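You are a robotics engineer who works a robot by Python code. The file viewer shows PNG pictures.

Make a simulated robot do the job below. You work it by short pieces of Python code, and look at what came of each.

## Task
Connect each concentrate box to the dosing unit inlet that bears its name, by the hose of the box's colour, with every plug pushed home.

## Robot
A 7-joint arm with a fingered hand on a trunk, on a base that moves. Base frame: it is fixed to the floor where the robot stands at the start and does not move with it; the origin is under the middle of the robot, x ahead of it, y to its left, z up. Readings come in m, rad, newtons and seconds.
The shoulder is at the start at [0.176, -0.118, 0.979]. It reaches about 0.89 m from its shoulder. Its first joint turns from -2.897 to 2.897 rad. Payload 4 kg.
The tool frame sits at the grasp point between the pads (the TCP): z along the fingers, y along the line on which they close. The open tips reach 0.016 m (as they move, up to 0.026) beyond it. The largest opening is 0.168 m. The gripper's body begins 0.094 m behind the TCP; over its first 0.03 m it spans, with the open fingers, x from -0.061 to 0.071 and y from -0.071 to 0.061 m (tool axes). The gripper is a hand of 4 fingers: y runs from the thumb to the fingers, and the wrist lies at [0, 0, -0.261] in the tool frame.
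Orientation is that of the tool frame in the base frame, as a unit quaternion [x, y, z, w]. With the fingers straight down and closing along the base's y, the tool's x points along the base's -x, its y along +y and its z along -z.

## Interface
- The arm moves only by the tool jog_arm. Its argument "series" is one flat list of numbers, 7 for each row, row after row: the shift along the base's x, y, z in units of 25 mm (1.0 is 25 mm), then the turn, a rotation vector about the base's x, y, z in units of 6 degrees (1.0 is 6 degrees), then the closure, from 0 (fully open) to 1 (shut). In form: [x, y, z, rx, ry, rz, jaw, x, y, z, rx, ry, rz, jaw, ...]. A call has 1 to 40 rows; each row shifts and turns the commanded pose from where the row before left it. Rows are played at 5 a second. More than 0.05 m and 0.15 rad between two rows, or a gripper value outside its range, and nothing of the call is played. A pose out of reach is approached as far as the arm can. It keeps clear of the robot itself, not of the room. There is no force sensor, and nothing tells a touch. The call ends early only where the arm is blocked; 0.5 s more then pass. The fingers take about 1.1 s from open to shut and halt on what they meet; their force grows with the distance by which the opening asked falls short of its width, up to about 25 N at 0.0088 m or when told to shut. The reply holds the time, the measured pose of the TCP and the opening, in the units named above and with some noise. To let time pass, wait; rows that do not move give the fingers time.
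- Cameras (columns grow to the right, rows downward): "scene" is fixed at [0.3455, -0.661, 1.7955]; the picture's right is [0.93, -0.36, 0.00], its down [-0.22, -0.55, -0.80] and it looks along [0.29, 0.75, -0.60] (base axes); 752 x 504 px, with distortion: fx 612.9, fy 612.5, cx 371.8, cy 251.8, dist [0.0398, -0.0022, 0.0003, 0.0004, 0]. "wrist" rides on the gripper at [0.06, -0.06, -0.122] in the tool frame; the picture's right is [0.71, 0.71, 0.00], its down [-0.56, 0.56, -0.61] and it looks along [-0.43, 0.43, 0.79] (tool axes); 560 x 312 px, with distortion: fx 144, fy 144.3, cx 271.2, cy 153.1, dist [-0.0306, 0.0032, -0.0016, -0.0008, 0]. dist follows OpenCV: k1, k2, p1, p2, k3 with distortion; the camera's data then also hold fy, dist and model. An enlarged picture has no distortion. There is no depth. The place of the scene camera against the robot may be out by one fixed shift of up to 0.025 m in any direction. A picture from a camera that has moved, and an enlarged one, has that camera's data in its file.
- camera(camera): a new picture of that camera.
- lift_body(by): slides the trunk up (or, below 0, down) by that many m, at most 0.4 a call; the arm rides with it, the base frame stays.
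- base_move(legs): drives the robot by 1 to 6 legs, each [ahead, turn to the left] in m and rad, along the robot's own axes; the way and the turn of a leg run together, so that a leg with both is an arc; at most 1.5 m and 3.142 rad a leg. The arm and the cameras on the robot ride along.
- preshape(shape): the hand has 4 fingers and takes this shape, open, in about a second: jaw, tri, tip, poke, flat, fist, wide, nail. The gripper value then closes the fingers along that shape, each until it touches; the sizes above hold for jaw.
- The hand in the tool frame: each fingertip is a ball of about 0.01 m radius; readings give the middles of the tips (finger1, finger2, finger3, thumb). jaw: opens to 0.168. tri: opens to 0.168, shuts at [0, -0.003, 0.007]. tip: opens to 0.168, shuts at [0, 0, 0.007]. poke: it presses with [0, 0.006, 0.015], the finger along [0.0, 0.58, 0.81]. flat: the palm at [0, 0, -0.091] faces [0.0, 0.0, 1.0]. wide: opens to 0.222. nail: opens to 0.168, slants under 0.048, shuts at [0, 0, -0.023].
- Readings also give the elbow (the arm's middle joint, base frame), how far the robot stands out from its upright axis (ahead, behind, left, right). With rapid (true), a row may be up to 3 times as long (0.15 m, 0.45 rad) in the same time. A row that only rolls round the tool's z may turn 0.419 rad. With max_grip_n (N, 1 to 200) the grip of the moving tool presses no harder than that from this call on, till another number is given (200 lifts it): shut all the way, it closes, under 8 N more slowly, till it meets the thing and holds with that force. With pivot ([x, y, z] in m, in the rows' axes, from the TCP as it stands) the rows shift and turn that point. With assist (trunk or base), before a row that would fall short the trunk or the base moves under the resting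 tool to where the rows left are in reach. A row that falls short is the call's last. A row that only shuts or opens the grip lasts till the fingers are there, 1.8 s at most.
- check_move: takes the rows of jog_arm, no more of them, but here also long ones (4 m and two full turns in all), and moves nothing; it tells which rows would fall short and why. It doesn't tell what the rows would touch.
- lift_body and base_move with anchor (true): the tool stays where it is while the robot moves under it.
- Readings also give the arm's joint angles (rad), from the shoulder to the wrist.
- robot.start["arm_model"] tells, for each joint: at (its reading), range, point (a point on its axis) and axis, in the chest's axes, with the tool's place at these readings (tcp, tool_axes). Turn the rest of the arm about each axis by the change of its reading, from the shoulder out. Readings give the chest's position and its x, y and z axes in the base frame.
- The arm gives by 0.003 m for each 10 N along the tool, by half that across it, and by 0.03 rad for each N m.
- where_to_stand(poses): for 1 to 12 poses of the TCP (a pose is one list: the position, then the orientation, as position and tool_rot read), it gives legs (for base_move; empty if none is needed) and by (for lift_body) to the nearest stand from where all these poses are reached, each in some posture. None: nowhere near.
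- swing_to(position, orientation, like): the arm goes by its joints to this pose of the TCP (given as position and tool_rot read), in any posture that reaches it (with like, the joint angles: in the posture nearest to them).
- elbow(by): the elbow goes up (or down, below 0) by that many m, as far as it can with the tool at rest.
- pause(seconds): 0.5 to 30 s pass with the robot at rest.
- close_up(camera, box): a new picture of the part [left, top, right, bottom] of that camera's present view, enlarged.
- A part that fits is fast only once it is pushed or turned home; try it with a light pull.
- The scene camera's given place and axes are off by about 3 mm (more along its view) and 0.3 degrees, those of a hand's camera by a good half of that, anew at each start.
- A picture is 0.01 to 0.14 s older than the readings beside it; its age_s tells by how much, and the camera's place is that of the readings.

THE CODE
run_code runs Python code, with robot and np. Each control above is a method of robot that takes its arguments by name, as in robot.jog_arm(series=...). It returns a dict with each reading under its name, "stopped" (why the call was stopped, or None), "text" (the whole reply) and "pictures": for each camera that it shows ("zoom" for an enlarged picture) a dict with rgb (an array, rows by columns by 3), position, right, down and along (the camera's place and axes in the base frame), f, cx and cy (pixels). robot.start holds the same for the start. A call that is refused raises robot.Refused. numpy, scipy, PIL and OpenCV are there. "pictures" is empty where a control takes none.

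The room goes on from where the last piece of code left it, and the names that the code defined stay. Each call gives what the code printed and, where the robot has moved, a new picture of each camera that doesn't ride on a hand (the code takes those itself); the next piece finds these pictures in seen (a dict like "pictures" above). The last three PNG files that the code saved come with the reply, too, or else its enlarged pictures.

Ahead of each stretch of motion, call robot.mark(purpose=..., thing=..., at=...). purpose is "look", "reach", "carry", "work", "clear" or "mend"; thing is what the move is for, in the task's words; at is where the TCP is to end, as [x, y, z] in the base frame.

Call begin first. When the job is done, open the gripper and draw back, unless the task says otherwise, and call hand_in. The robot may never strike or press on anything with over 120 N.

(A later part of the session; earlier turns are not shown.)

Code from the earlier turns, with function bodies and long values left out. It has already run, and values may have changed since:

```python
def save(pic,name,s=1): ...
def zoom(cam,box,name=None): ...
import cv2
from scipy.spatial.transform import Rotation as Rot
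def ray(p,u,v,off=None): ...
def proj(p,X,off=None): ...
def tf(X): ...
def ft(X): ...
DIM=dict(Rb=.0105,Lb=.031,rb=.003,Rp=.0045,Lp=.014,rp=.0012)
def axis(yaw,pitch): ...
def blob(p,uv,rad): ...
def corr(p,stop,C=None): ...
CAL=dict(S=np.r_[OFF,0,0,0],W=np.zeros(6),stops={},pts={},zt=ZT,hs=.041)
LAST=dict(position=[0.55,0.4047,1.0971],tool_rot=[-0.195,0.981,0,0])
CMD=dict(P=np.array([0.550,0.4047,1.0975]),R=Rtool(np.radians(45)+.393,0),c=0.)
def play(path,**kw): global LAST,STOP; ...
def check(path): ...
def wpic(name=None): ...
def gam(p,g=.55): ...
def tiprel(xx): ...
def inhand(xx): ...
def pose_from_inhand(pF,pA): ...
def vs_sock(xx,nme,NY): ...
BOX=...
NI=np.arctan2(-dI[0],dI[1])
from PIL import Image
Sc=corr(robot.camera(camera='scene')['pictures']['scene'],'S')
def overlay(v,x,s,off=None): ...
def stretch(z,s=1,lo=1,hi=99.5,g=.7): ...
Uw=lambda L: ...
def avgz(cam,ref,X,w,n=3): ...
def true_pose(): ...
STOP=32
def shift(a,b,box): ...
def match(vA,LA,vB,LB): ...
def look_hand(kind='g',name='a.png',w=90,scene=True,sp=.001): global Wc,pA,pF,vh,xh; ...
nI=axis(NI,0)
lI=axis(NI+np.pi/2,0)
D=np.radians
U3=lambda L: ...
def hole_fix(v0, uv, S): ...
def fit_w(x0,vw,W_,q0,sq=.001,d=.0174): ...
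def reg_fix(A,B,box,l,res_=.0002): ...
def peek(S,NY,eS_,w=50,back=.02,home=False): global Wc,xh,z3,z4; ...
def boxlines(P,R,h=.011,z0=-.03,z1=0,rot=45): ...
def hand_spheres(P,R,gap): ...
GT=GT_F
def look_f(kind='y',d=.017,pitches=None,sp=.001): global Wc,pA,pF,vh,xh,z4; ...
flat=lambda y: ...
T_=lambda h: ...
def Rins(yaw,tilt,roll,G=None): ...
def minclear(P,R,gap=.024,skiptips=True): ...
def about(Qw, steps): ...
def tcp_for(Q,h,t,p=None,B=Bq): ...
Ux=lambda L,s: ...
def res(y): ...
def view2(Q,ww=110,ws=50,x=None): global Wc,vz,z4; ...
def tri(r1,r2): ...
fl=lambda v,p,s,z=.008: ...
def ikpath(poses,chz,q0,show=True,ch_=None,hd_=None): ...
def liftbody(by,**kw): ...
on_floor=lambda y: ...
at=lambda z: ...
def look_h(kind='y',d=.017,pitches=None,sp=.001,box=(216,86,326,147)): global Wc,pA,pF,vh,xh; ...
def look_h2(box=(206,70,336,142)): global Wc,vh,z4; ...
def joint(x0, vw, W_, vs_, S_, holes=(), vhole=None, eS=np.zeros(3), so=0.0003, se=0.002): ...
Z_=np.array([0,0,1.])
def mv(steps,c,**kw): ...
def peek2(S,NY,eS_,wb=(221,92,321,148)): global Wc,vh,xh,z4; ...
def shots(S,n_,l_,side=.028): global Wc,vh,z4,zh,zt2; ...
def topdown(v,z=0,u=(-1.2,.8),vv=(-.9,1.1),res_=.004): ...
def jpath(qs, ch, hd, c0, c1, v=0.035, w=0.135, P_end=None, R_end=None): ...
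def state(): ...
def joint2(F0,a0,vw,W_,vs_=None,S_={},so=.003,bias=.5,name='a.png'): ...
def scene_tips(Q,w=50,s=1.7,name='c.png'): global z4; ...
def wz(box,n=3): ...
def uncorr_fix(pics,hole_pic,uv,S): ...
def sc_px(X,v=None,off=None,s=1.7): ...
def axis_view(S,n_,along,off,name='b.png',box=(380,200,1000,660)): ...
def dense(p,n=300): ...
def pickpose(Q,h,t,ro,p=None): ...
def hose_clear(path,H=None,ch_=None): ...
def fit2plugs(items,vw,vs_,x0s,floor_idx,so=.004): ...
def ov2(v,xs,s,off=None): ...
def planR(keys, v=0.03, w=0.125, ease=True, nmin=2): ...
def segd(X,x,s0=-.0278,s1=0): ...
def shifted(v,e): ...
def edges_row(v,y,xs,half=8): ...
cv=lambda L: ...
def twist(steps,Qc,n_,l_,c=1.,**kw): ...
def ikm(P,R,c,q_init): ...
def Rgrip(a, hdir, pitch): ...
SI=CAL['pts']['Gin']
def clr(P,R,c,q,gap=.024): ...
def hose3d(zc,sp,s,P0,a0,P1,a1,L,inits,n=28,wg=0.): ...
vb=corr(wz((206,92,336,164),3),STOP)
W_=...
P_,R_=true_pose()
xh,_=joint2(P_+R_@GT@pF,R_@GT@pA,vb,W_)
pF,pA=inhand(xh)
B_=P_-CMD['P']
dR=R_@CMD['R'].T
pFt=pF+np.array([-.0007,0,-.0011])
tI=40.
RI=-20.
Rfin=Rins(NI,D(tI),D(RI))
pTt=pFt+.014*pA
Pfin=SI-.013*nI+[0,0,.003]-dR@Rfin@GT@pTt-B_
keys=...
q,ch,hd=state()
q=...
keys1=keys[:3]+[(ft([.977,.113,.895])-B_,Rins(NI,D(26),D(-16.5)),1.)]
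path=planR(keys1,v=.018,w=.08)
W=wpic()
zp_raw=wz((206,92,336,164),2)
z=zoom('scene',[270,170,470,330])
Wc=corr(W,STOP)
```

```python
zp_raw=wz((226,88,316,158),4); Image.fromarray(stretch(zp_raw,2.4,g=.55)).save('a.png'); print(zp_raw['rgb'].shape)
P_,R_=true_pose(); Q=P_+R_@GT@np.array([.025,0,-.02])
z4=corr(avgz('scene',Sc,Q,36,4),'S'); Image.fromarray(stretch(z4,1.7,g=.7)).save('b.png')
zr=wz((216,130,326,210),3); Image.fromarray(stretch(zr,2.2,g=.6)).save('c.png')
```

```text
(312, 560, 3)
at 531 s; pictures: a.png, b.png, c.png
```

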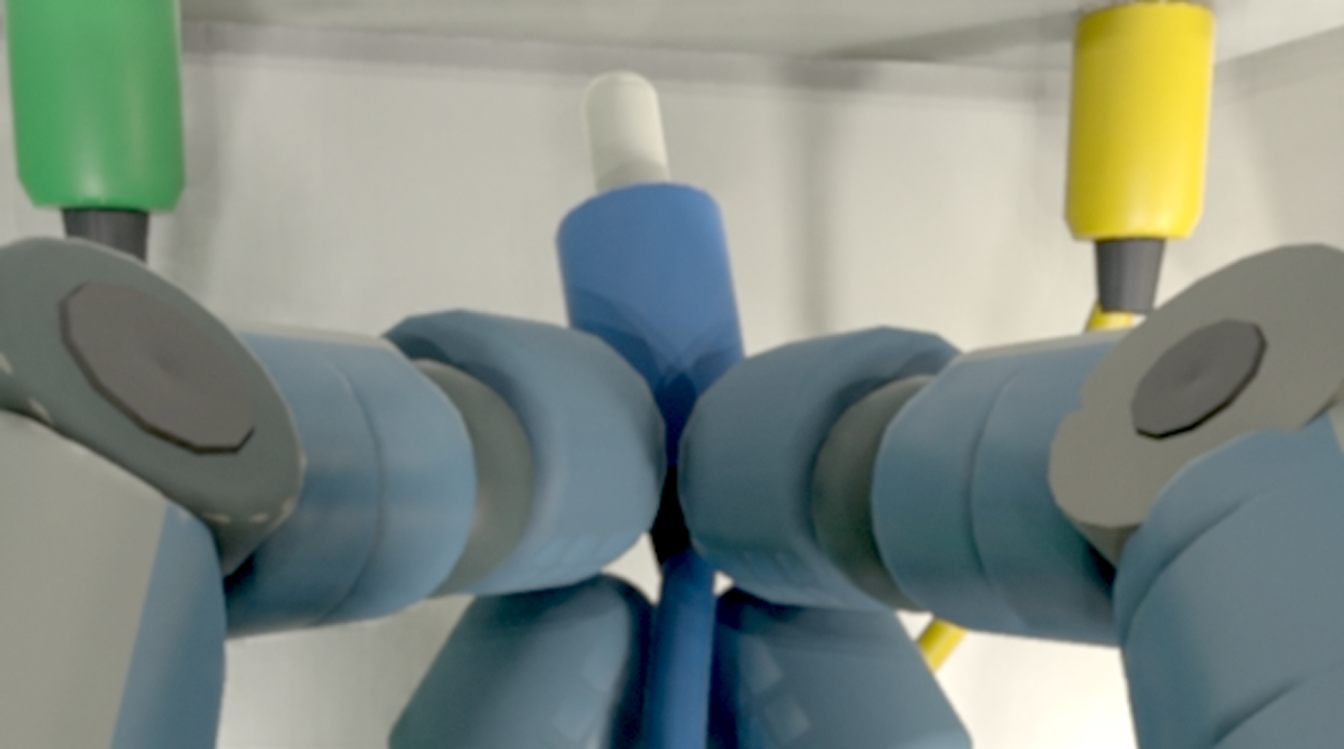

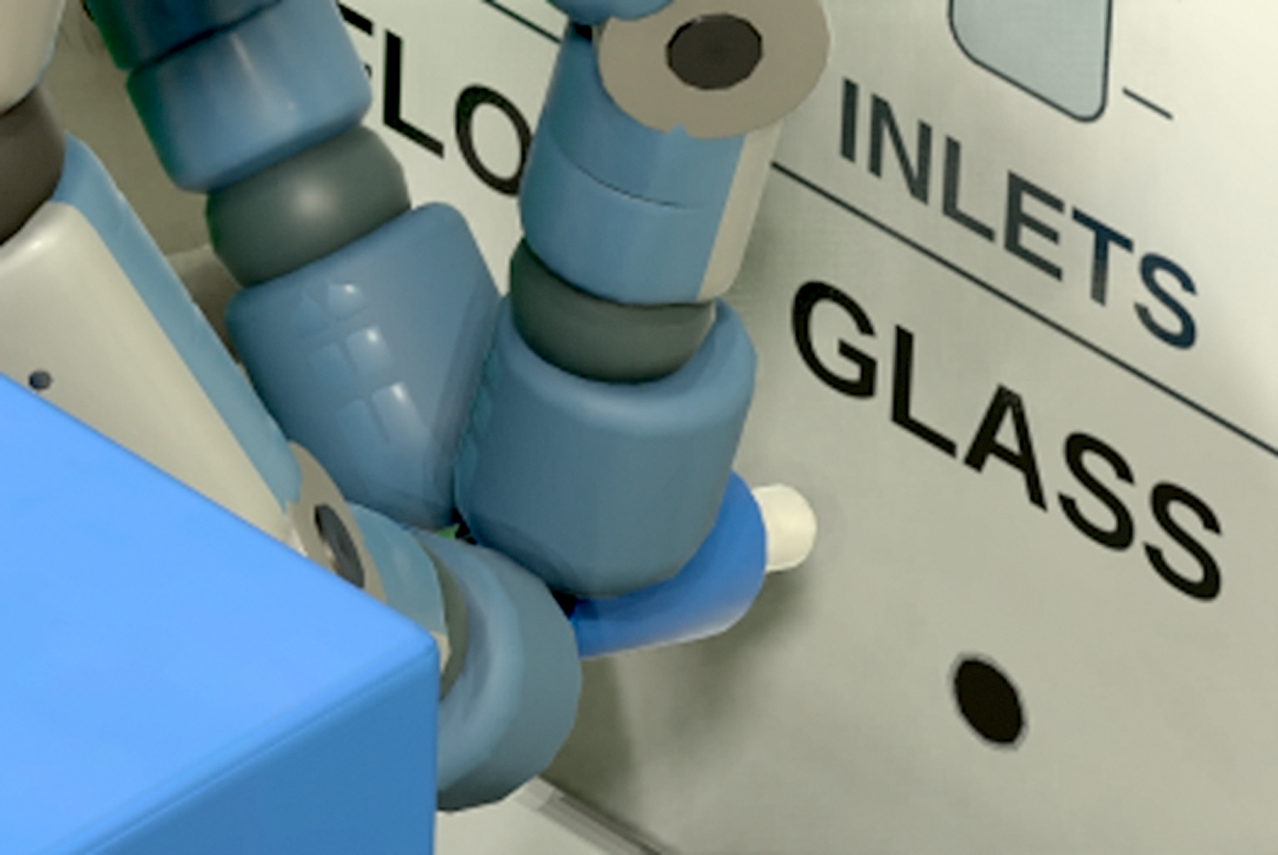

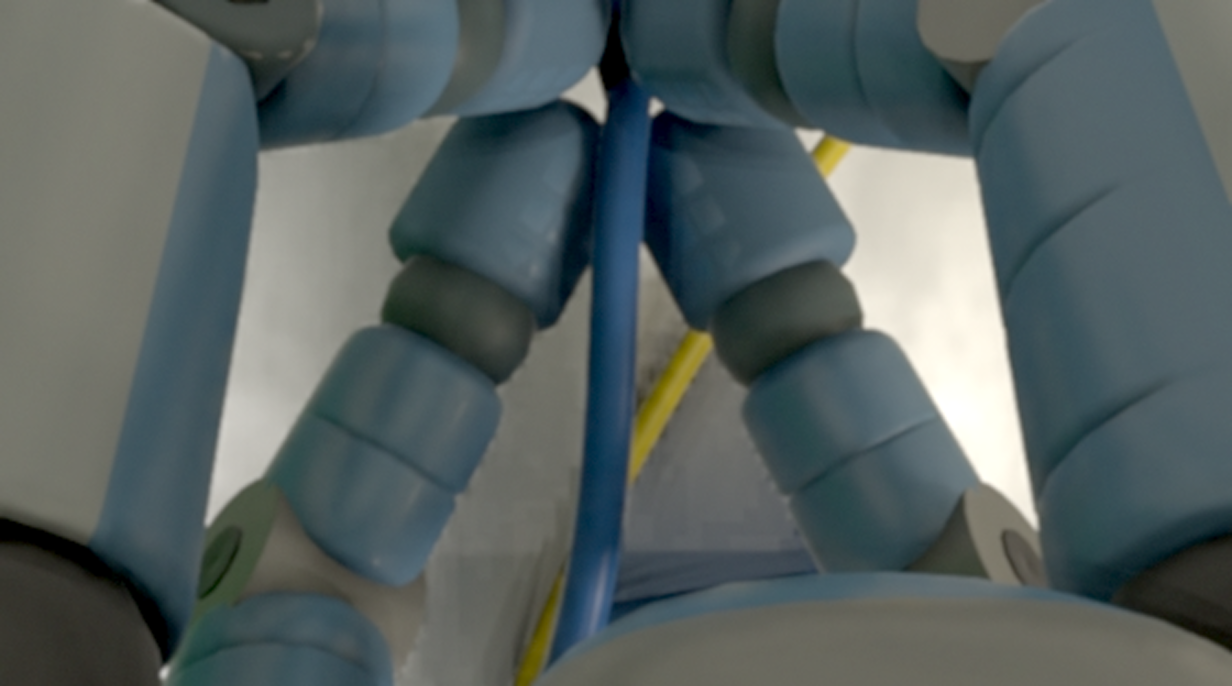

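```python
vp=corr(zp_raw,STOP)
hb,_=blob(z4,Ux([(988,700)],1.7)[0],18); o,d=ray(z4,*hb); eIn=(SI-o)-d*((SI-o)@d); print('scene off at the GLASS inlet',eIn*1e3)
# correct the hand's pose by the GLASS hole in the hand picture
zh_=wz((256,76,286,93),4); Image.fromarray(stretch(zh_,1.5,g=.9)).save('c.png')
hw,_=blob(zh_,(276,185),25); print(hw)
hole_fix(zh_,hw,SI); vp=corr(zp_raw,STOP); zs=shifted(z4,eIn)
W_={'pin':Ux([(584,110),(594,175),(659,105),(667,165),(622,70),(596,79),(647,80)],2.4),'sil':Ux([(557,240),(567,315),(721,212),(742,345),(650,182),(590,200),(700,187)],2.4),'rel':Ux([(680,556)],2.4)}
S_={'pin':Ux([(780,484),(805,497),(817,525),(812,555),(798,568),(770,572)],1.7),'sil':Ux([(737,473),(760,510),(767,560),(758,597),(725,630),(660,645),(585,656)],1.7)}
P_,R_=true_pose()
xj,off=joint2(P_+R_@GT@np.array([.026,.004,-.033]),R_@GT@axis(D(10),D(-50)),vp,W_,zs,S_,so=.0005)
pF,pA=inhand(xj); vs_sock(xj,'Gin',NI); tiprel(xj)
Image.fromarray(overlay(vp,xj,2.4)).save('b.png')
```

```text
scene off at the GLASS inlet [-0.0083  0.0353  0.0381]
[274.1203 180.8622]
hole fix mm [-0.7 -2.9  0.3]
rms 0.47 scene off [-0.   0.1] bias [0.3 0.5] sd mm [0.18 0.16 0.54]
in hand: F [ 0.0264  0.0054 -0.0362] yaw 12.3 pitch -44.4
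tip vs socket mm: along -15.8 left 12.0 up 21.9 | yaw 3.2 pitch -21.1
  tip along -0.0369 lat -0.0069 up 0.0143
  tip along -0.0497 lat -0.0084 up -0.0017
  tip along -0.0458 lat 0.0093 up -0.0059
  tip along -0.0308 lat 0.0135 up 0.0087
at 531 s; pictures: c.png, a.png, b.png
```

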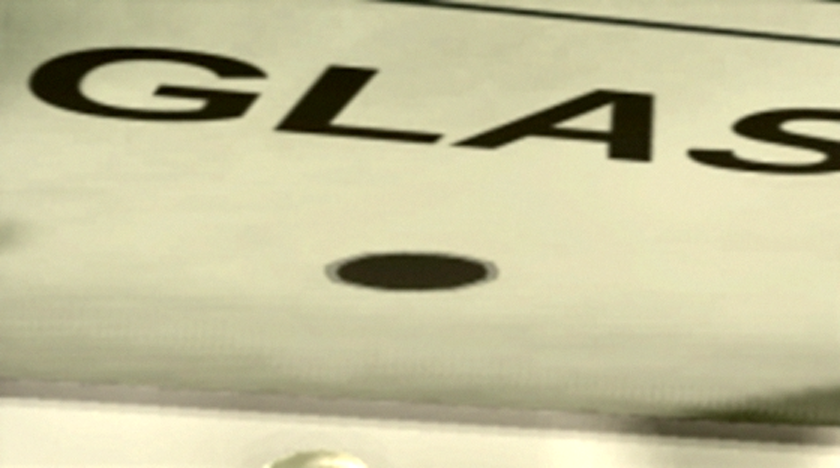

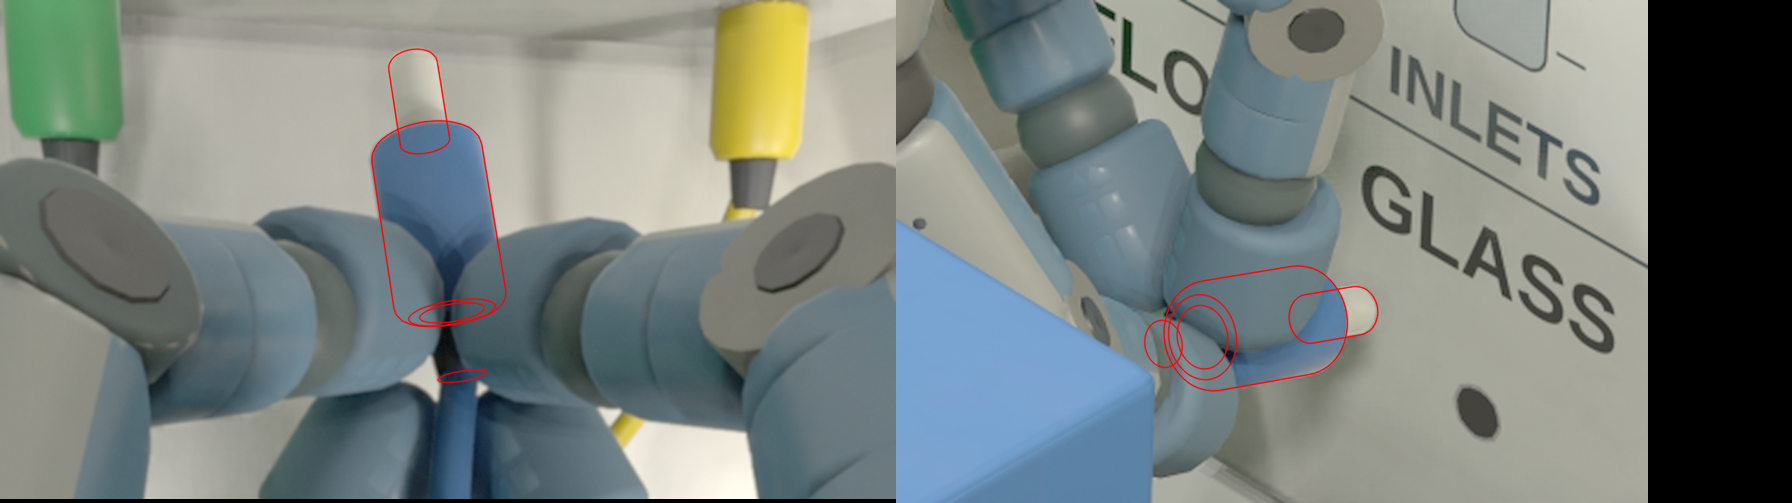

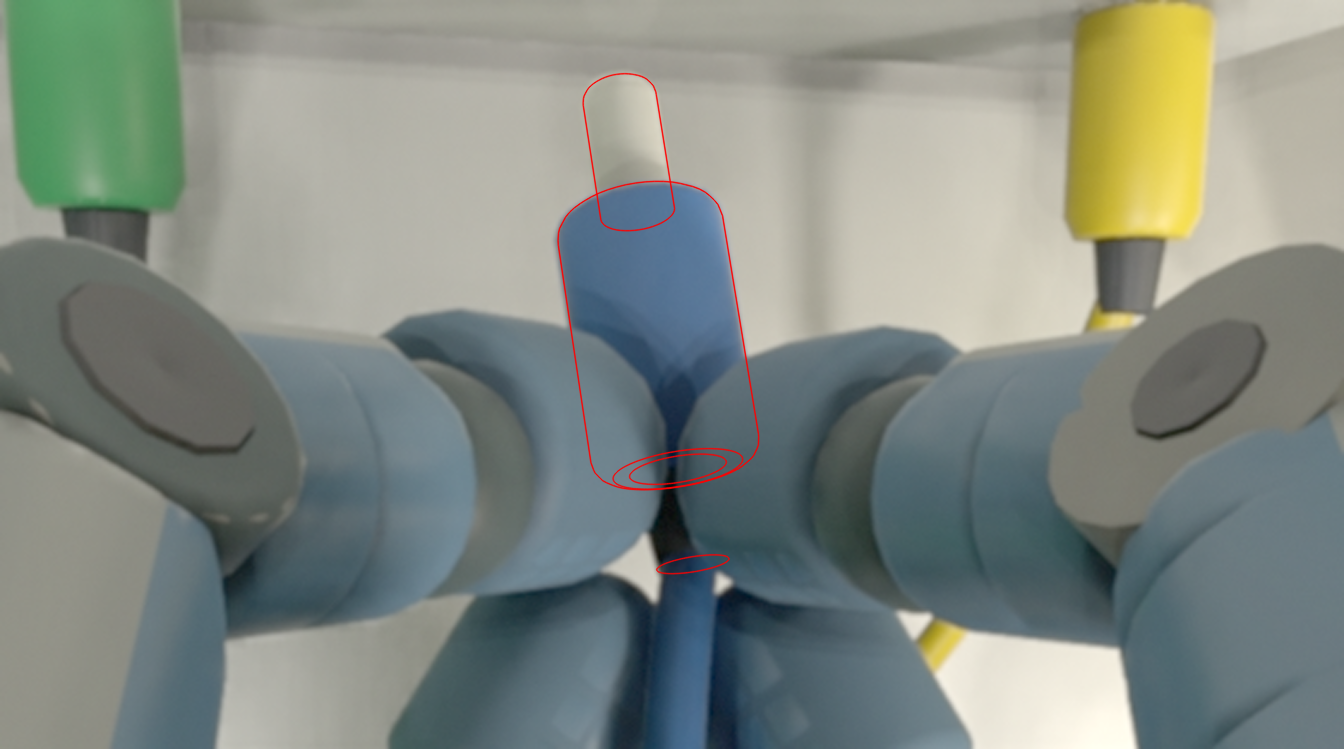

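```python
r=robot.camera(camera='scene'); Image.fromarray(cv2.resize(r['pictures']['scene']['rgb'],None,fx=1.6,fy=1.6,interpolation=cv2.INTER_CUBIC)).save('a.png')
SI=CAL['pts']['Gin']
zz=corr(avgz('scene',Sc,SI-.06*nI+[0,0,.02],110,3),'S'); Image.fromarray(stretch(zz,1.7,g=.8)).save('b.png')
r=robot.camera(camera='wrist'); Image.fromarray(cv2.resize(r['pictures']['wrist']['rgb'],None,fx=2.4,fy=2.4,interpolation=cv2.INTER_CUBIC)).save('c.png')
print(r['text'])
```

```text
taken
at 531 s; pictures: a.png, b.png, c.png
```

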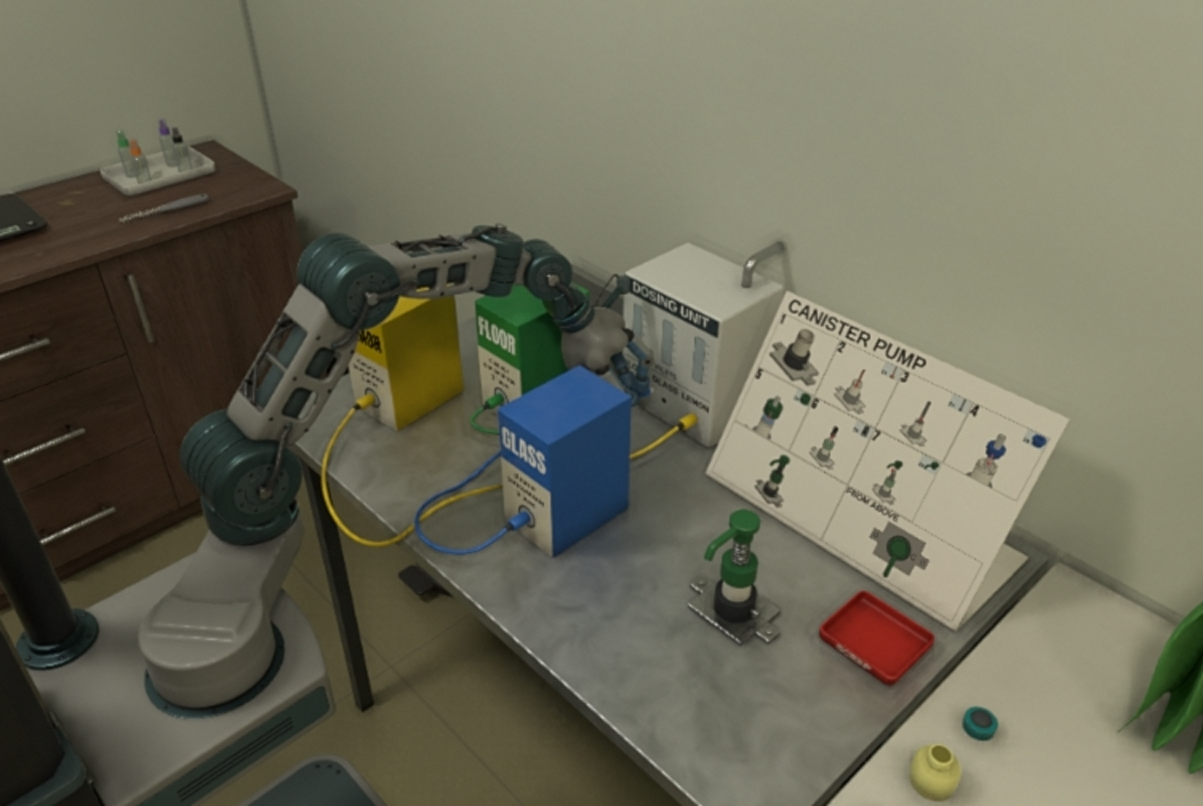

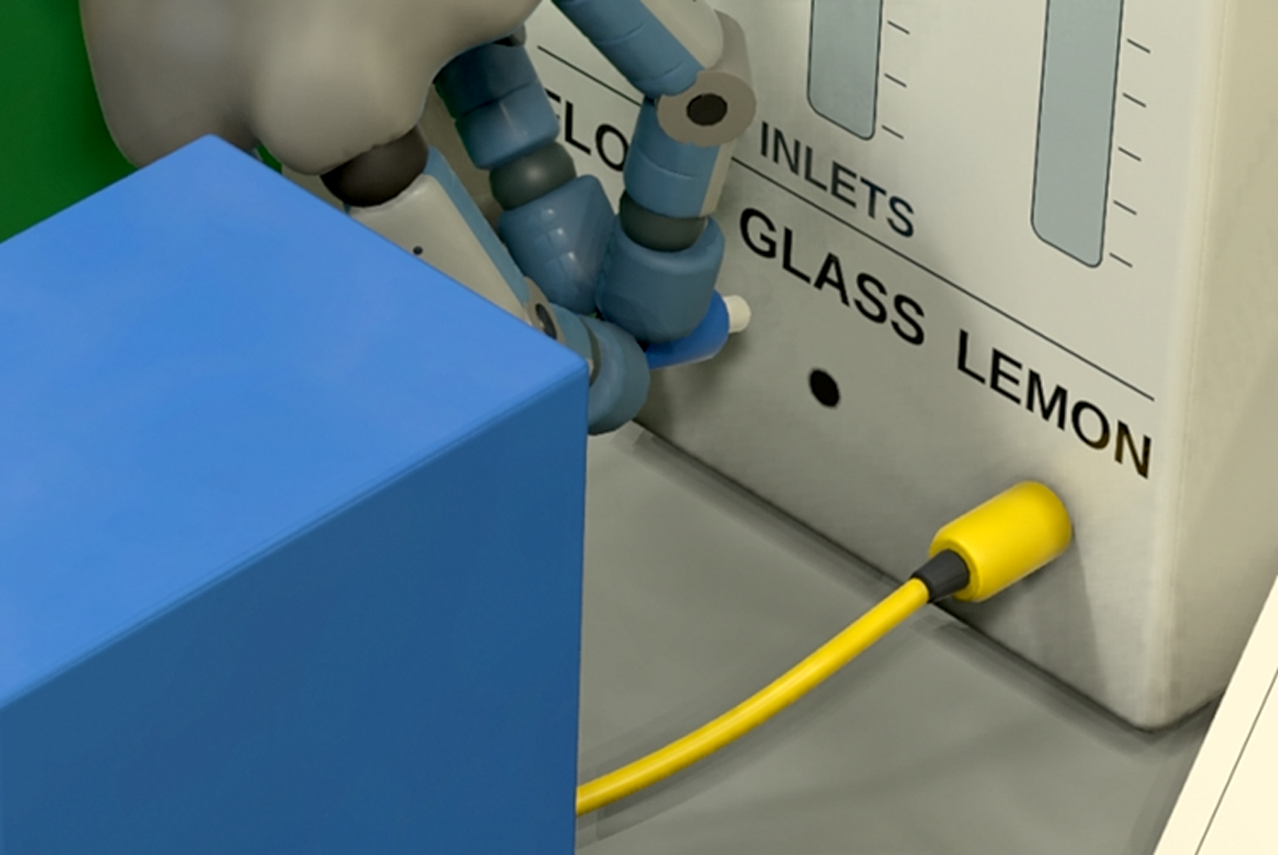

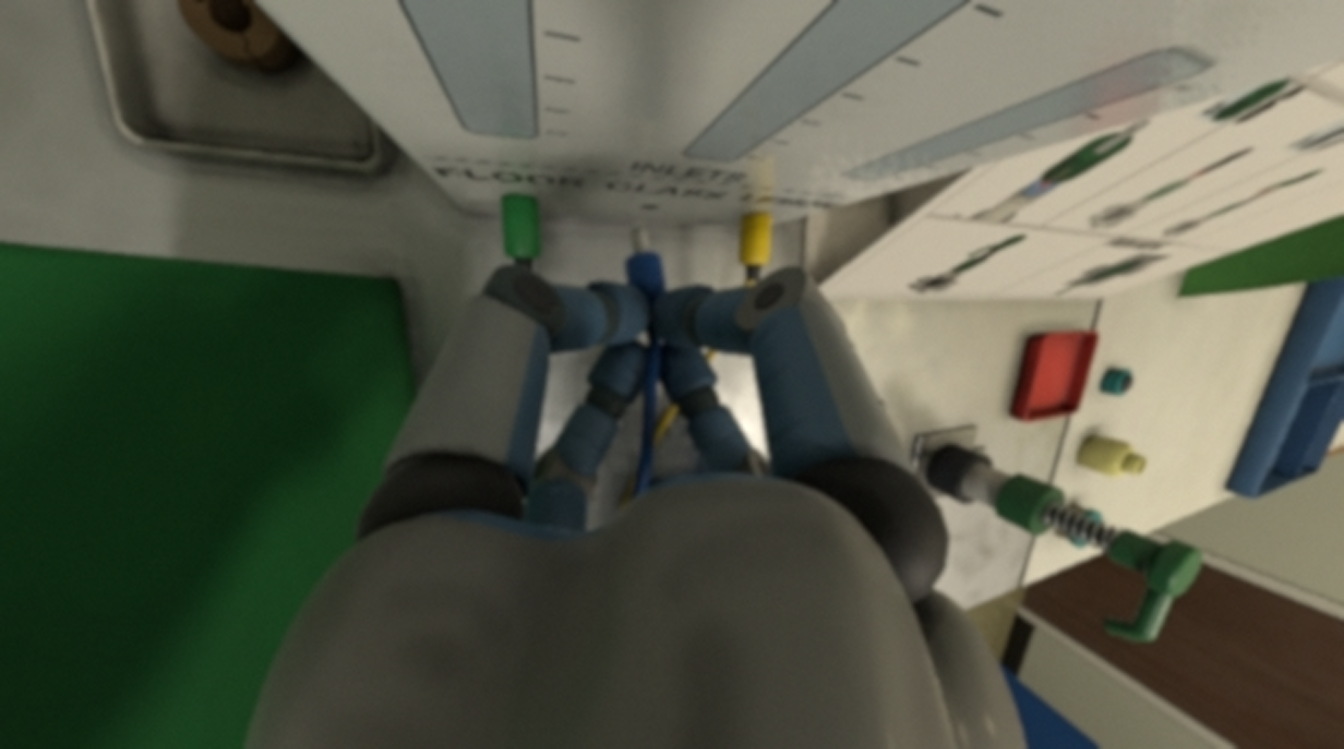

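```python
print(pF,pA if 'pA' in globals() else None)
pFw=np.array([.0264,.0054,-.0362]); pAw=axis(D(12.3),D(-44.4))
q0,ch,hd=state(); print(q0,ch,hd,BOX)
def poseW(along,left,up,pitch,roll,yaw=0,pF_=None,pA_=None):
    # hand pose that puts the pin's tip at the given place (mm) with the plug pitched/yawed so and the hand rolled about the plug's axis
    pF_=pFw if pF_ is None else pF_; pA_=pAw if pA_ is None else pA_
    a=axis(NI+D(yaw),D(pitch)); l=axis(NI+D(yaw)+np.pi/2,0); u=np.cross(a,l)
    uh=np.array([0,0,1.])-pA_*pA_[2]; uh/=np.linalg.norm(uh); lh=np.cross(uh,pA_)
    Rw=Rot.from_rotvec(a*D(roll)).as_matrix()@np.c_[a,l,u]@np.c_[pA_,lh,uh].T
    T=SI+1e-3*(along*nI+left*lI+up*Z_); F=T-DIM['Lp']*a
    return F-Rw@pF_,Rw@GT.T
P,R=true_pose(); x=pose_from_inhand(pFw,pAw); vs_sock(x,'Gin',NI)
for ro in (-10,-20,-30):
    P2,R2=poseW(-15.8,12,21.9,-21.1,ro,3.2); print(ro,np.degrees(Rot.from_matrix(R2@R.T).magnitude()),(P2-P)*1e3)
for pit in (0,-5,-10):
    for ro in (-10,-15,-20,-25,-30,-35):
        for al in (-3,10):
            P2,R2=poseW(al,0,0,pit,ro); q,e,w=clr(P2,R2,ch,q0,gap=.012)
            print(pit,ro,al,tf(P2).round(3),np.round(e,4),w)
```

```text
[ 0.0264  0.0054 -0.0362] [ 0.6979  0.1525 -0.6997]
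[-0.709  0.761  0.613  1.339  0.314  0.693  1.983] [0.1636 0.1946 0.9986] 0.3912217118897945 {'blue': (0.7061, 0.8575999999999999, -0.007, 0.097, 1.006, 0), 'green': (0.857, 1.008, 0.235, 0.34, 1.006, 1.3), 'yellow': (0.7045, 0.855, 0.376, 0.481, 1.006, 6.6), 'du': (1.044, 1.19, 0.002, 0.2, 1.04, 0)}
tip vs socket mm: along -15.8 left 11.9 up 22.0 | yaw 3.2 pitch -21.1
-10 13.133359099083071 [ 0.8025 -1.2468  0.4323]
-20 3.1333800928375055 [ 0.1834 -0.2508  0.0825]
-30 6.8666599966720625 [-0.4644  0.64   -0.4507]
0 -10 -3 [0.983 0.103 0.852] 0.0 {'blue': (-8, 'j7'), 'table': (27, 'tip'), 'gplug': (28, 'mid'), 'yplug': (6, 'mid')}
0 -10 10 [0.996 0.103 0.852] 0.0 {'blue': (-6, 'j7'), 'du': (23, 'tip'), 'table': (27, 'tip'), 'gplug': (24, 'mid'), 'yplug': (5, 'mid')}
0 -15 -3 [0.983 0.103 0.852] 0.0 {'blue': (1, 'knuckle'), 'table': (25, 'tip'), 'gplug': (25, 'mid'), 'yplug': (9, 'mid')}
0 -15 10 [0.996 0.103 0.852] 0.0 {'blue': (6, 'j7'), 'du': (23, 'tip'), 'table': (25, 'tip'), 'gplug': (21, 'mid'), 'yplug': (7, 'mid')}
0 -20 -3 [0.983 0.104 0.851] 0.0 {'blue': (1, 'knuckle'), 'table': (24, 'mid'), 'gplug': (23, 'mid'), 'yplug': (12, 'mid')}
0 -20 10 [0.996 0.104 0.851] 0.0 {'blue': (14, 'knuckle'), 'green': (31, 'wrist'), 'du': (23, 'tip'), 'table': (24, 'mid'), 'gplug': (19, 'mid'), 'yplug': (10, 'mid')}
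0 -25 -3 [0.983 0.104 0.851] 0.0 {'blue': (3, 'knuckle'), 'green': (27, 'wrist'), 'table': (19, 'mid'), 'gplug': (22, 'mid'), 'yplug': (14, 'mid')}
0 -25 10 [0.996 0.104 0.851] 0.0 {'blue': (15, 'knuckle'), 'green': (18, 'wrist'), 'du': (23, 'tip'), 'table': (19, 'mid'), 'gplug': (17, 'mid'), 'yplug': (13, 'mid')}
0 -30 -3 [0.983 0.105 0.851] 0.0 {'blue': (7, 'knuckle'), 'green': (17, 'wrist'), 'table': (15, 'mid'), 'gplug': (21, 'mid'), 'yplug': (17, 'mid')}
0 -30 10 [0.996 0.105 0.851] 0.0 {'blue': (18, 'knuckle'), 'green': (6, 'wrist'), 'du': (23, 'tip'), 'table': (15, 'mid'), 'gplug': (17, 'mid'), 'yplug': (15, 'mid')}
0 -35 -3 [0.983 0.105 0.85 ] 0.0 {'blue': (10, 'knuckle'), 'green': (10, 'wrist'), 'table': (11, 'mid'), 'gplug': (21, 'mid'), 'yplug': (19, 'mid')}
0 -35 10 [0.996 0.105 0.85 ] 0.0 {'blue': (21, 'knuckle'), 'green': (-2, 'wrist'), 'du': (23, 'tip'), 'table': (11, 'mid'), 'gplug': (17, 'mid'), 'yplug': (18, 'mid')}
-5 -10 -3 [0.983 0.103 0.857] 0.0 {'blue': (-6, 'j7'), 'du': (32, 'mid'), 'table': (32, 'tip'), 'gplug': (35, 'mid'), 'yplug': (16, 'mid')}
-5 -10 10 [0.996 0.103 0.857] 0.0 {'blue': (-2, 'j7'), 'du': (19, 'mid'), 'table': (32, 'tip'), 'gplug': (29, 'mid'), 'yplug': (15, 'mid')}
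-5 -15 -3 [0.983 0.103 0.857] 0.0 {'blue': (6, 'j7'), 'du': (33, 'mid'), 'table': (31, 'tip'), 'gplug': (31, 'mid'), 'yplug': (19, 'mid')}
-5 -15 10 [0.996 0.103 0.857] 0.0 {'blue': (9, 'j7'), 'du': (20, 'mid'), 'table': (31, 'tip'), 'gplug': (26, 'mid'), 'yplug': (17, 'mid')}
-5 -20 -3 [0.983 0.104 0.856] 0.0 {'blue': (8, 'knuckle'), 'du': (33, 'mid'), 'table': (30, 'tip'), 'gplug': (29, 'mid'), 'yplug': (22, 'mid')}
-5 -20 10 [0.996 0.104 0.856] 0.0 {'blue': (20, 'j7'), 'green': (32, 'wrist'), 'du': (20, 'mid'), 'table': (30, 'tip'), 'gplug': (24, 'mid'), 'yplug': (20, 'mid')}
-5 -25 -3 [0.983 0.104 0.856] 0.0 {'blue': (9, 'knuckle'), 'green': (23, 'wrist'), 'du': (34, 'mid'), 'table': (28, 'mid'), 'gplug': (27, 'mid'), 'yplug': (24, 'mid')}
-5 -25 10 [0.996 0.104 0.856] 0.0 {'blue': (22, 'knuckle'), 'green': (16, 'wrist'), 'du': (21, 'mid'), 'table': (28, 'mid'), 'gplug': (23, 'mid'), 'yplug': (23, 'mid')}
-5 -30 -3 [0.983 0.105 0.856] 0.0 {'blue': (12, 'knuckle'), 'green': (10, 'wrist'), 'du': (34, 'mid'), 'table': (24, 'mid'), 'gplug': (25, 'mid'), 'yplug': (27, 'mid')}
-5 -30 10 [0.996 0.105 0.856] 0.0 {'blue': (23, 'knuckle'), 'green': (2, 'wrist'), 'du': (21, 'mid'), 'table': (24, 'mid'), 'gplug': (21, 'mid'), 'yplug': (25, 'mid')}
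-5 -35 -3 [0.983 0.105 0.856] 0.0 {'blue': (15, 'knuckle'), 'green': (0, 'wrist'), 'du': (35, 'mid'), 'table': (20, 'mid'), 'gplug': (24, 'mid'), 'yplug': (29, 'tip')}
-5 -35 10 [0.996 0.105 0.856] 0.0 {'blue': (26, 'knuckle'), 'green': (-10, 'wrist'), 'du': (22, 'mid'), 'table': (20, 'mid'), 'gplug': (21, 'mid'), 'yplug': (28, 'mid')}
-10 -10 -3 [0.985 0.103 0.862] 0.0 {'blue': (1, 'j7'), 'du': (27, 'mid'), 'yplug': (26, 'mid')}
-10 -10 10 [0.998 0.103 0.862] 0.0 {'blue': (9, 'j7'), 'du': (14, 'mid'), 'gplug': (34, 'mid'), 'yplug': (25, 'mid')}
-10 -15 -3 [0.985 0.103 0.862] 0.0 {'blue': (10, 'j7'), 'du': (27, 'mid'), 'yplug': (29, 'mid')}
-10 -15 10 [0.998 0.103 0.862] 0.0 {'blue': (17, 'j7'), 'du': (14, 'mid'), 'gplug': (32, 'mid'), 'yplug': (27, 'mid')}
-10 -20 -3 [0.985 0.104 0.861] 0.0 {'blue': (15, 'knuckle'), 'du': (28, 'mid'), 'table': (35, 'tip'), 'yplug': (30, 'tip')}
-10 -20 10 [0.998 0.104 0.861] 0.0 {'blue': (26, 'j7'), 'du': (15, 'mid'), 'table': (35, 'tip'), 'gplug': (29, 'mid'), 'yplug': (30, 'mid')}
-10 -25 -3 [0.985 0.104 0.861] 0.0 {'blue': (16, 'knuckle'), 'green': (26, 'wrist'), 'du': (29, 'mid'), 'table': (34, 'tip'), 'gplug': (33, 'mid'), 'yplug': (31, 'tip')}
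-10 -25 10 [0.998 0.104 0.861] 0.0 {'blue': (29, 'knuckle'), 'green': (23, 'wrist'), 'du': (16, 'mid'), 'table': (34, 'tip'), 'gplug': (28, 'mid'), 'yplug': (33, 'mid')}
-10 -30 -3 [0.984 0.105 0.861] 0.0 {'blue': (18, 'knuckle'), 'green': (12, 'wrist'), 'du': (30, 'mid'), 'table': (33, 'tip'), 'gplug': (31, 'mid'), 'yplug': (31, 'tip')}
-10 -30 10 [0.997 0.105 0.861] 0.0 {'blue': (30, 'knuckle'), 'green': (8, 'wrist'), 'du': (17, 'mid'), 'table': (33, 'tip'), 'gplug': (26, 'mid'), 'yplug': (35, 'tip')}
-10 -35 -3 [0.984 0.105 0.861] 0.0 {'blue': (21, 'knuckle'), 'green': (-1, 'wrist'), 'du': (31, 'mid'), 'table': (29, 'mid'), 'gplug': (27, 'mid'), 'yplug': (31, 'tip')}
-10 -35 10 [0.997 0.105 0.861] 0.0 {'blue': (32, 'knuckle'), 'green': (-7, 'wrist'), 'du': (18, 'mid'), 'table': (29, 'mid'), 'gplug': (25, 'mid'), 'yplug': (35, 'tip')}
at 531 s; pictures: none, as the robot has not moved
```

```python
v=wz((206,82,336,174),3); Image.fromarray(stretch(v,2.4,g=.6)).save('a.png')
v2=wz((236,110,312,170),3); Image.fromarray(stretch(v2,2.4,g=.55)).save('b.png')
x=pose_from_inhand(pFw,pAw); tiprel(x); print(LAST['fingertips'])
z5=corr(avgz('scene',Sc,SI-.045*nI+[0,0,.035]+.012*lI,36,3),'S'); Image.fromarray(stretch(z5,1.7,g=.6)).save('c.png')
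```

```text
  tip along -0.0369 lat -0.0069 up 0.0143
  tip along -0.0497 lat -0.0084 up -0.0018
  tip along -0.0458 lat 0.0094 up -0.0059
  tip along -0.0308 lat 0.0136 up 0.0087
[[0.0146, 0.0, 0.0029], [-0.0003, 0.0141, 0.0049], [-0.0127, 0.0002, 0.0054], [0.0004, -0.0167, 0.0051]]
at 531 s; pictures: a.png, b.png, c.png
```

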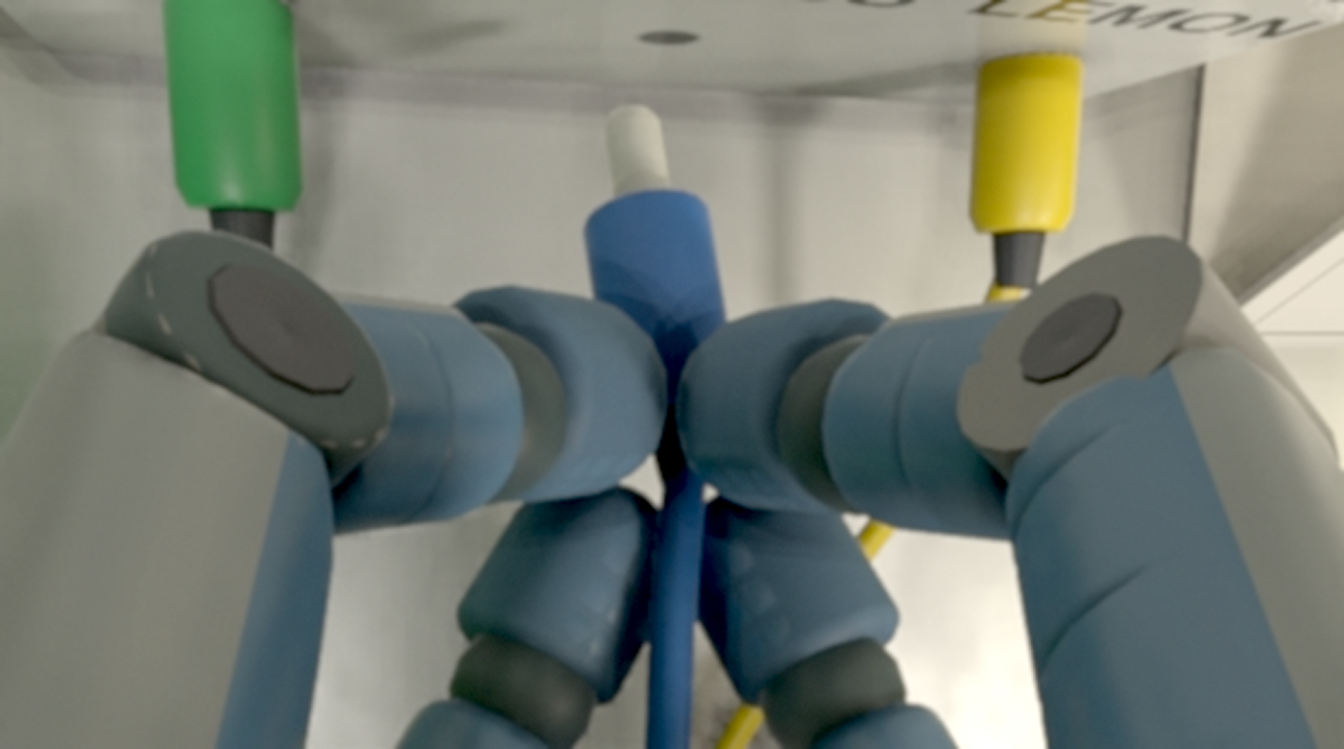

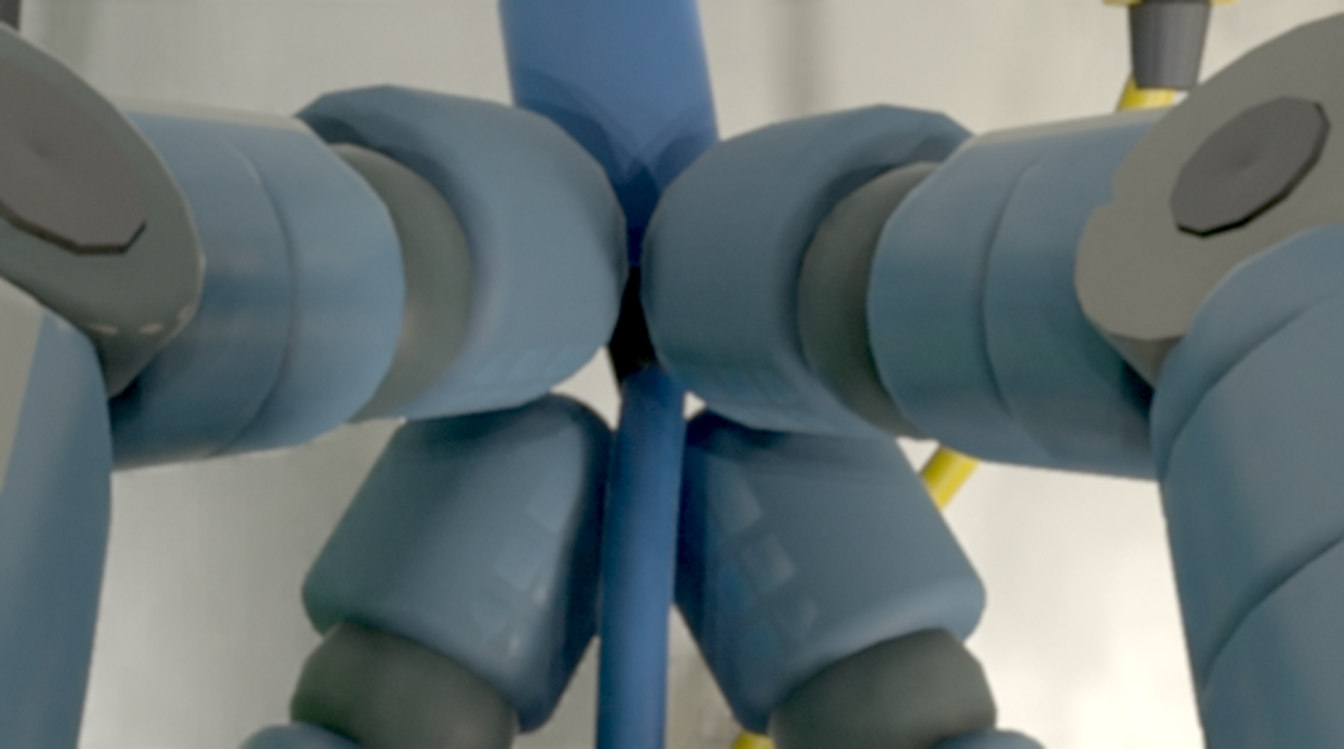

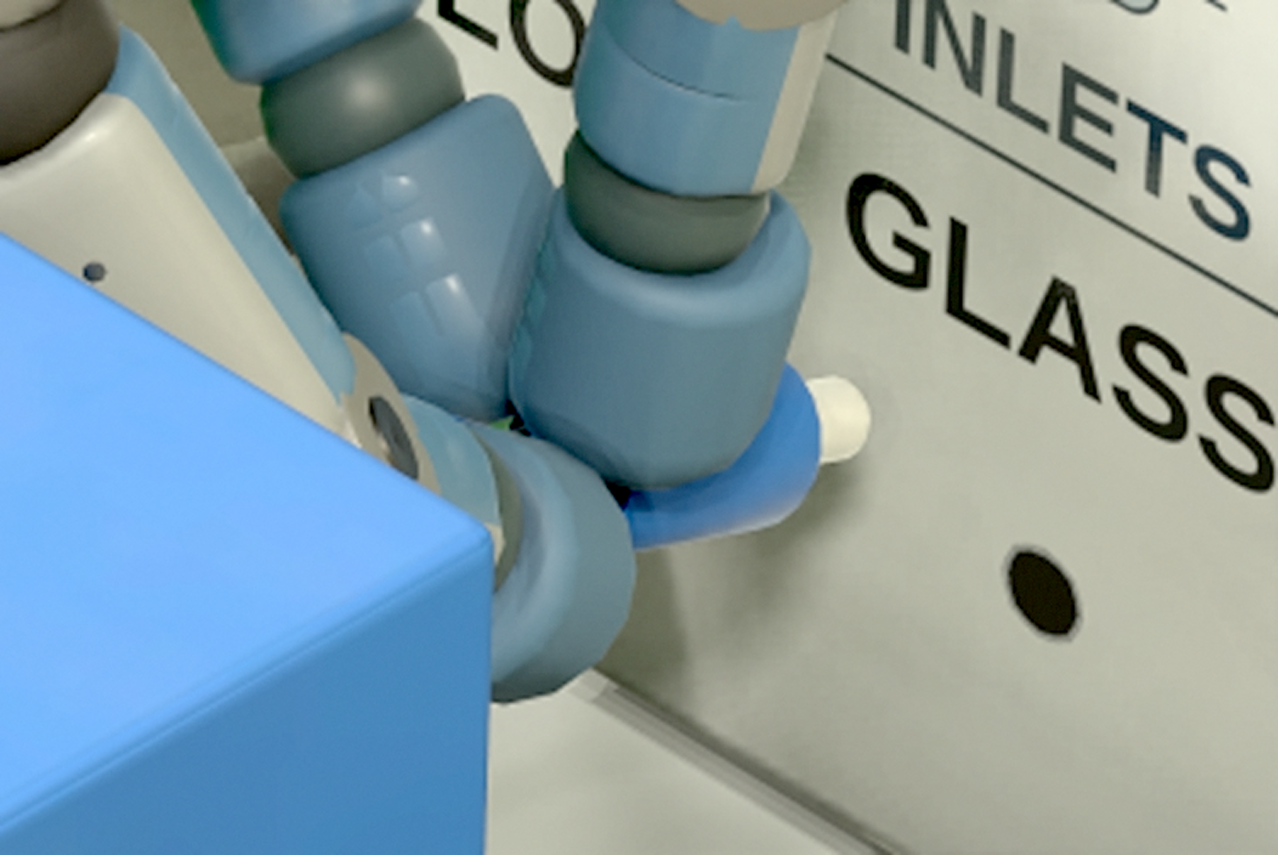

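```python
def toCMD(P2,R2):
    P,R=true_pose(); return CMD['P']+(P2-P), R2@R.T@CMD['R']
def pathW(A,B,n,ease=True):
    A=np.array(A,float);B=np.array(B,float); t=np.linspace(0,1,n+1)[1:]
    if ease: t=t*t*(3-2*t)
    return [poseW(*(A+(B-A)*s)) for s in t]
x=pose_from_inhand(pFw,pAw); vs_sock(x,'Gin',NI)
P,R=true_pose()
ro0=min(np.arange(-30,-15,.1),key=lambda r_:Rot.from_matrix(poseW(-15.8,11.9,22,-21.1,r_,3.2)[1]@R.T).magnitude()); print(ro0)
A=(-15.8,11.9,22,-21.1,ro0,3.2); B=(-6.5,0,1.5,-9,-23,0)
pw=pathW(A,B,10); q=q0
for P2,R2 in pw:
    q,e,w=clr(P2,R2,ch,q,gap=.012); print(tf(P2).round(3),q.round(2),w)
path=[(*toCMD(P2,R2),1.) for P2,R2 in pw]; check(path)
print(tf(path[-1][0]))
```

```text
tip vs socket mm: along -15.8 left 11.9 up 22.0 | yaw 3.2 pitch -21.1
-23.099999999999902
[0.976 0.113 0.893] [-0.71  0.77  0.61  1.36  0.3   0.67  1.99] {'blue': (24, 'knuckle'), 'du': (26, 'cam')}
[0.976 0.112 0.891] [-0.72  0.79  0.6   1.38  0.29  0.64  2.  ] {'blue': (23, 'knuckle'), 'du': (28, 'cam')}
[0.977 0.111 0.887] [-0.74  0.81  0.6   1.41  0.28  0.6   2.02] {'blue': (21, 'knuckle'), 'du': (31, 'cam')}
[0.977 0.11  0.883] [-0.75  0.83  0.6   1.44  0.27  0.54  2.04] {'blue': (19, 'knuckle'), 'du': (33, 'mid')}
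[0.978 0.109 0.878] [-0.77  0.86  0.6   1.47  0.25  0.48  2.07] {'blue': (17, 'knuckle'), 'du': (33, 'mid')}
[0.979 0.107 0.873] [-0.79  0.88  0.6   1.5   0.24  0.42  2.09] {'blue': (15, 'knuckle'), 'du': (33, 'mid')}
[0.979 0.106 0.869] [-0.8   0.9   0.6   1.53  0.24  0.36  2.11] {'blue': (13, 'knuckle'), 'du': (33, 'mid'), 'yplug': (34, 'tip')}
[0.98  0.105 0.865] [-0.81  0.92  0.61  1.55  0.23  0.32  2.12] {'blue': (12, 'knuckle'), 'du': (33, 'mid'), 'yplug': (32, 'tip')}
[0.981 0.104 0.863] [-0.82  0.93  0.61  1.56  0.23  0.29  2.13] {'blue': (11, 'knuckle'), 'green': (34, 'wrist'), 'du': (33, 'mid'), 'gplug': (34, 'mid'), 'yplug': (30, 'tip')}
[0.981 0.104 0.862] [-0.82  0.93  0.61  1.57  0.23  0.28  2.13] {'blue': (11, 'knuckle'), 'green': (33, 'wrist'), 'du': (33, 'mid'), 'table': (35, 'tip'), 'gplug': (33, 'mid'), 'yplug': (29, 'tip')}
10 rows: every row is in reach
fingertips at the last pose, as now bent (base frame): [[0.881, 0.462, 0.868], [0.868, 0.455, 0.855], [0.863, 0.474, 0.85], [0.878, 0.483, 0.861]]
[0.9834 0.0989 0.8646]
at 531 s; pictures: scene
```

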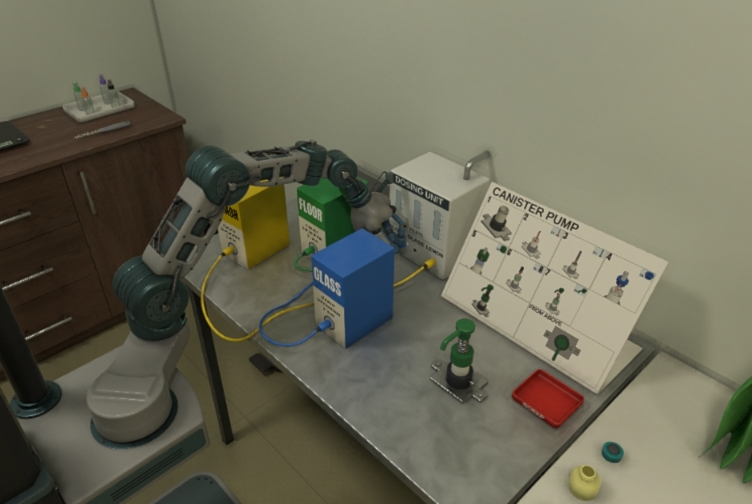

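```python
robot.mark(purpose='mend',thing='second blue plug, slipped in the fingers, to the GLASS inlet',at=[float(v) for v in path[-1][0]])
r=play(path)
shots(SI,nI,lI)
print([ (j['range']) for j in robot.start['arm_model']['joints']] if 'joints' in robot.start['arm_model'] else robot.start['arm_model'])
```

```text
stop 174 t 533.0 stopped None pos [0.8691 0.4684 0.863 ] err mm [-4.   5.3 -1.6] rot err [ 0.0004  0.0084 -0.0003] gap 0.0164
  q [-0.813, 0.925, 0.609, 1.564, 0.223, 0.281, 2.136] chest [0.1635, 0.1946, 0.9986] tips [[0.0134, 0.0002, 0.0054], [-0.0003, 0.0141, 0.0049], [-0.0127, 0.0002, 0.0054], [0.0004, -0.0167, 0.0051]]
{'at': [0.79395, -1.31668, -0.21206, 1.78268, -0.67352, 1.5708, -0.37455], 'range': [[-2.86234, 2.86234], [-2.35619, 2.35619], [-1.46608, 2.05949], [0.03491, 2.56563], [-1.46608, 1.46608], [-2.00713, 2.00713], [-3.00197, 3.00197]], 'point': [[0.06, 0.0, -0.1597], [0.1764, -0.1184, -0.0797], [0.1764, -0.1184, 0.0001], [0.159, -0.1284, 0.264], [0.3423, -0.0228, 0.3], [0.3697, 0.0469, 0.3], [0.3697, 0.0469, 0.23]], 'axis': [[0.0, 0.0, -1.0], [0.0, 0.0, -1.0], [-0.4992, 0.8665, 0.0], [-0.4992, 0.8665, 0.0], [0.0001, 0.0001, -1.0], [-0.9306, 0.3659, -0.0001], [0.0001, 0.0, -1.0]], 'slides': [False, False, False, False, False, False, False], 'tcp': [0.3697, 0.0469, 0.0392], 'tool_axes': [[-1.0, 0.0002, -0.0001], [0.0002, 1.0, 0.0], [0.0001, 0.0, -1.0]]}
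at 533 s; pictures: scene, a.png, b.png, c.png
```

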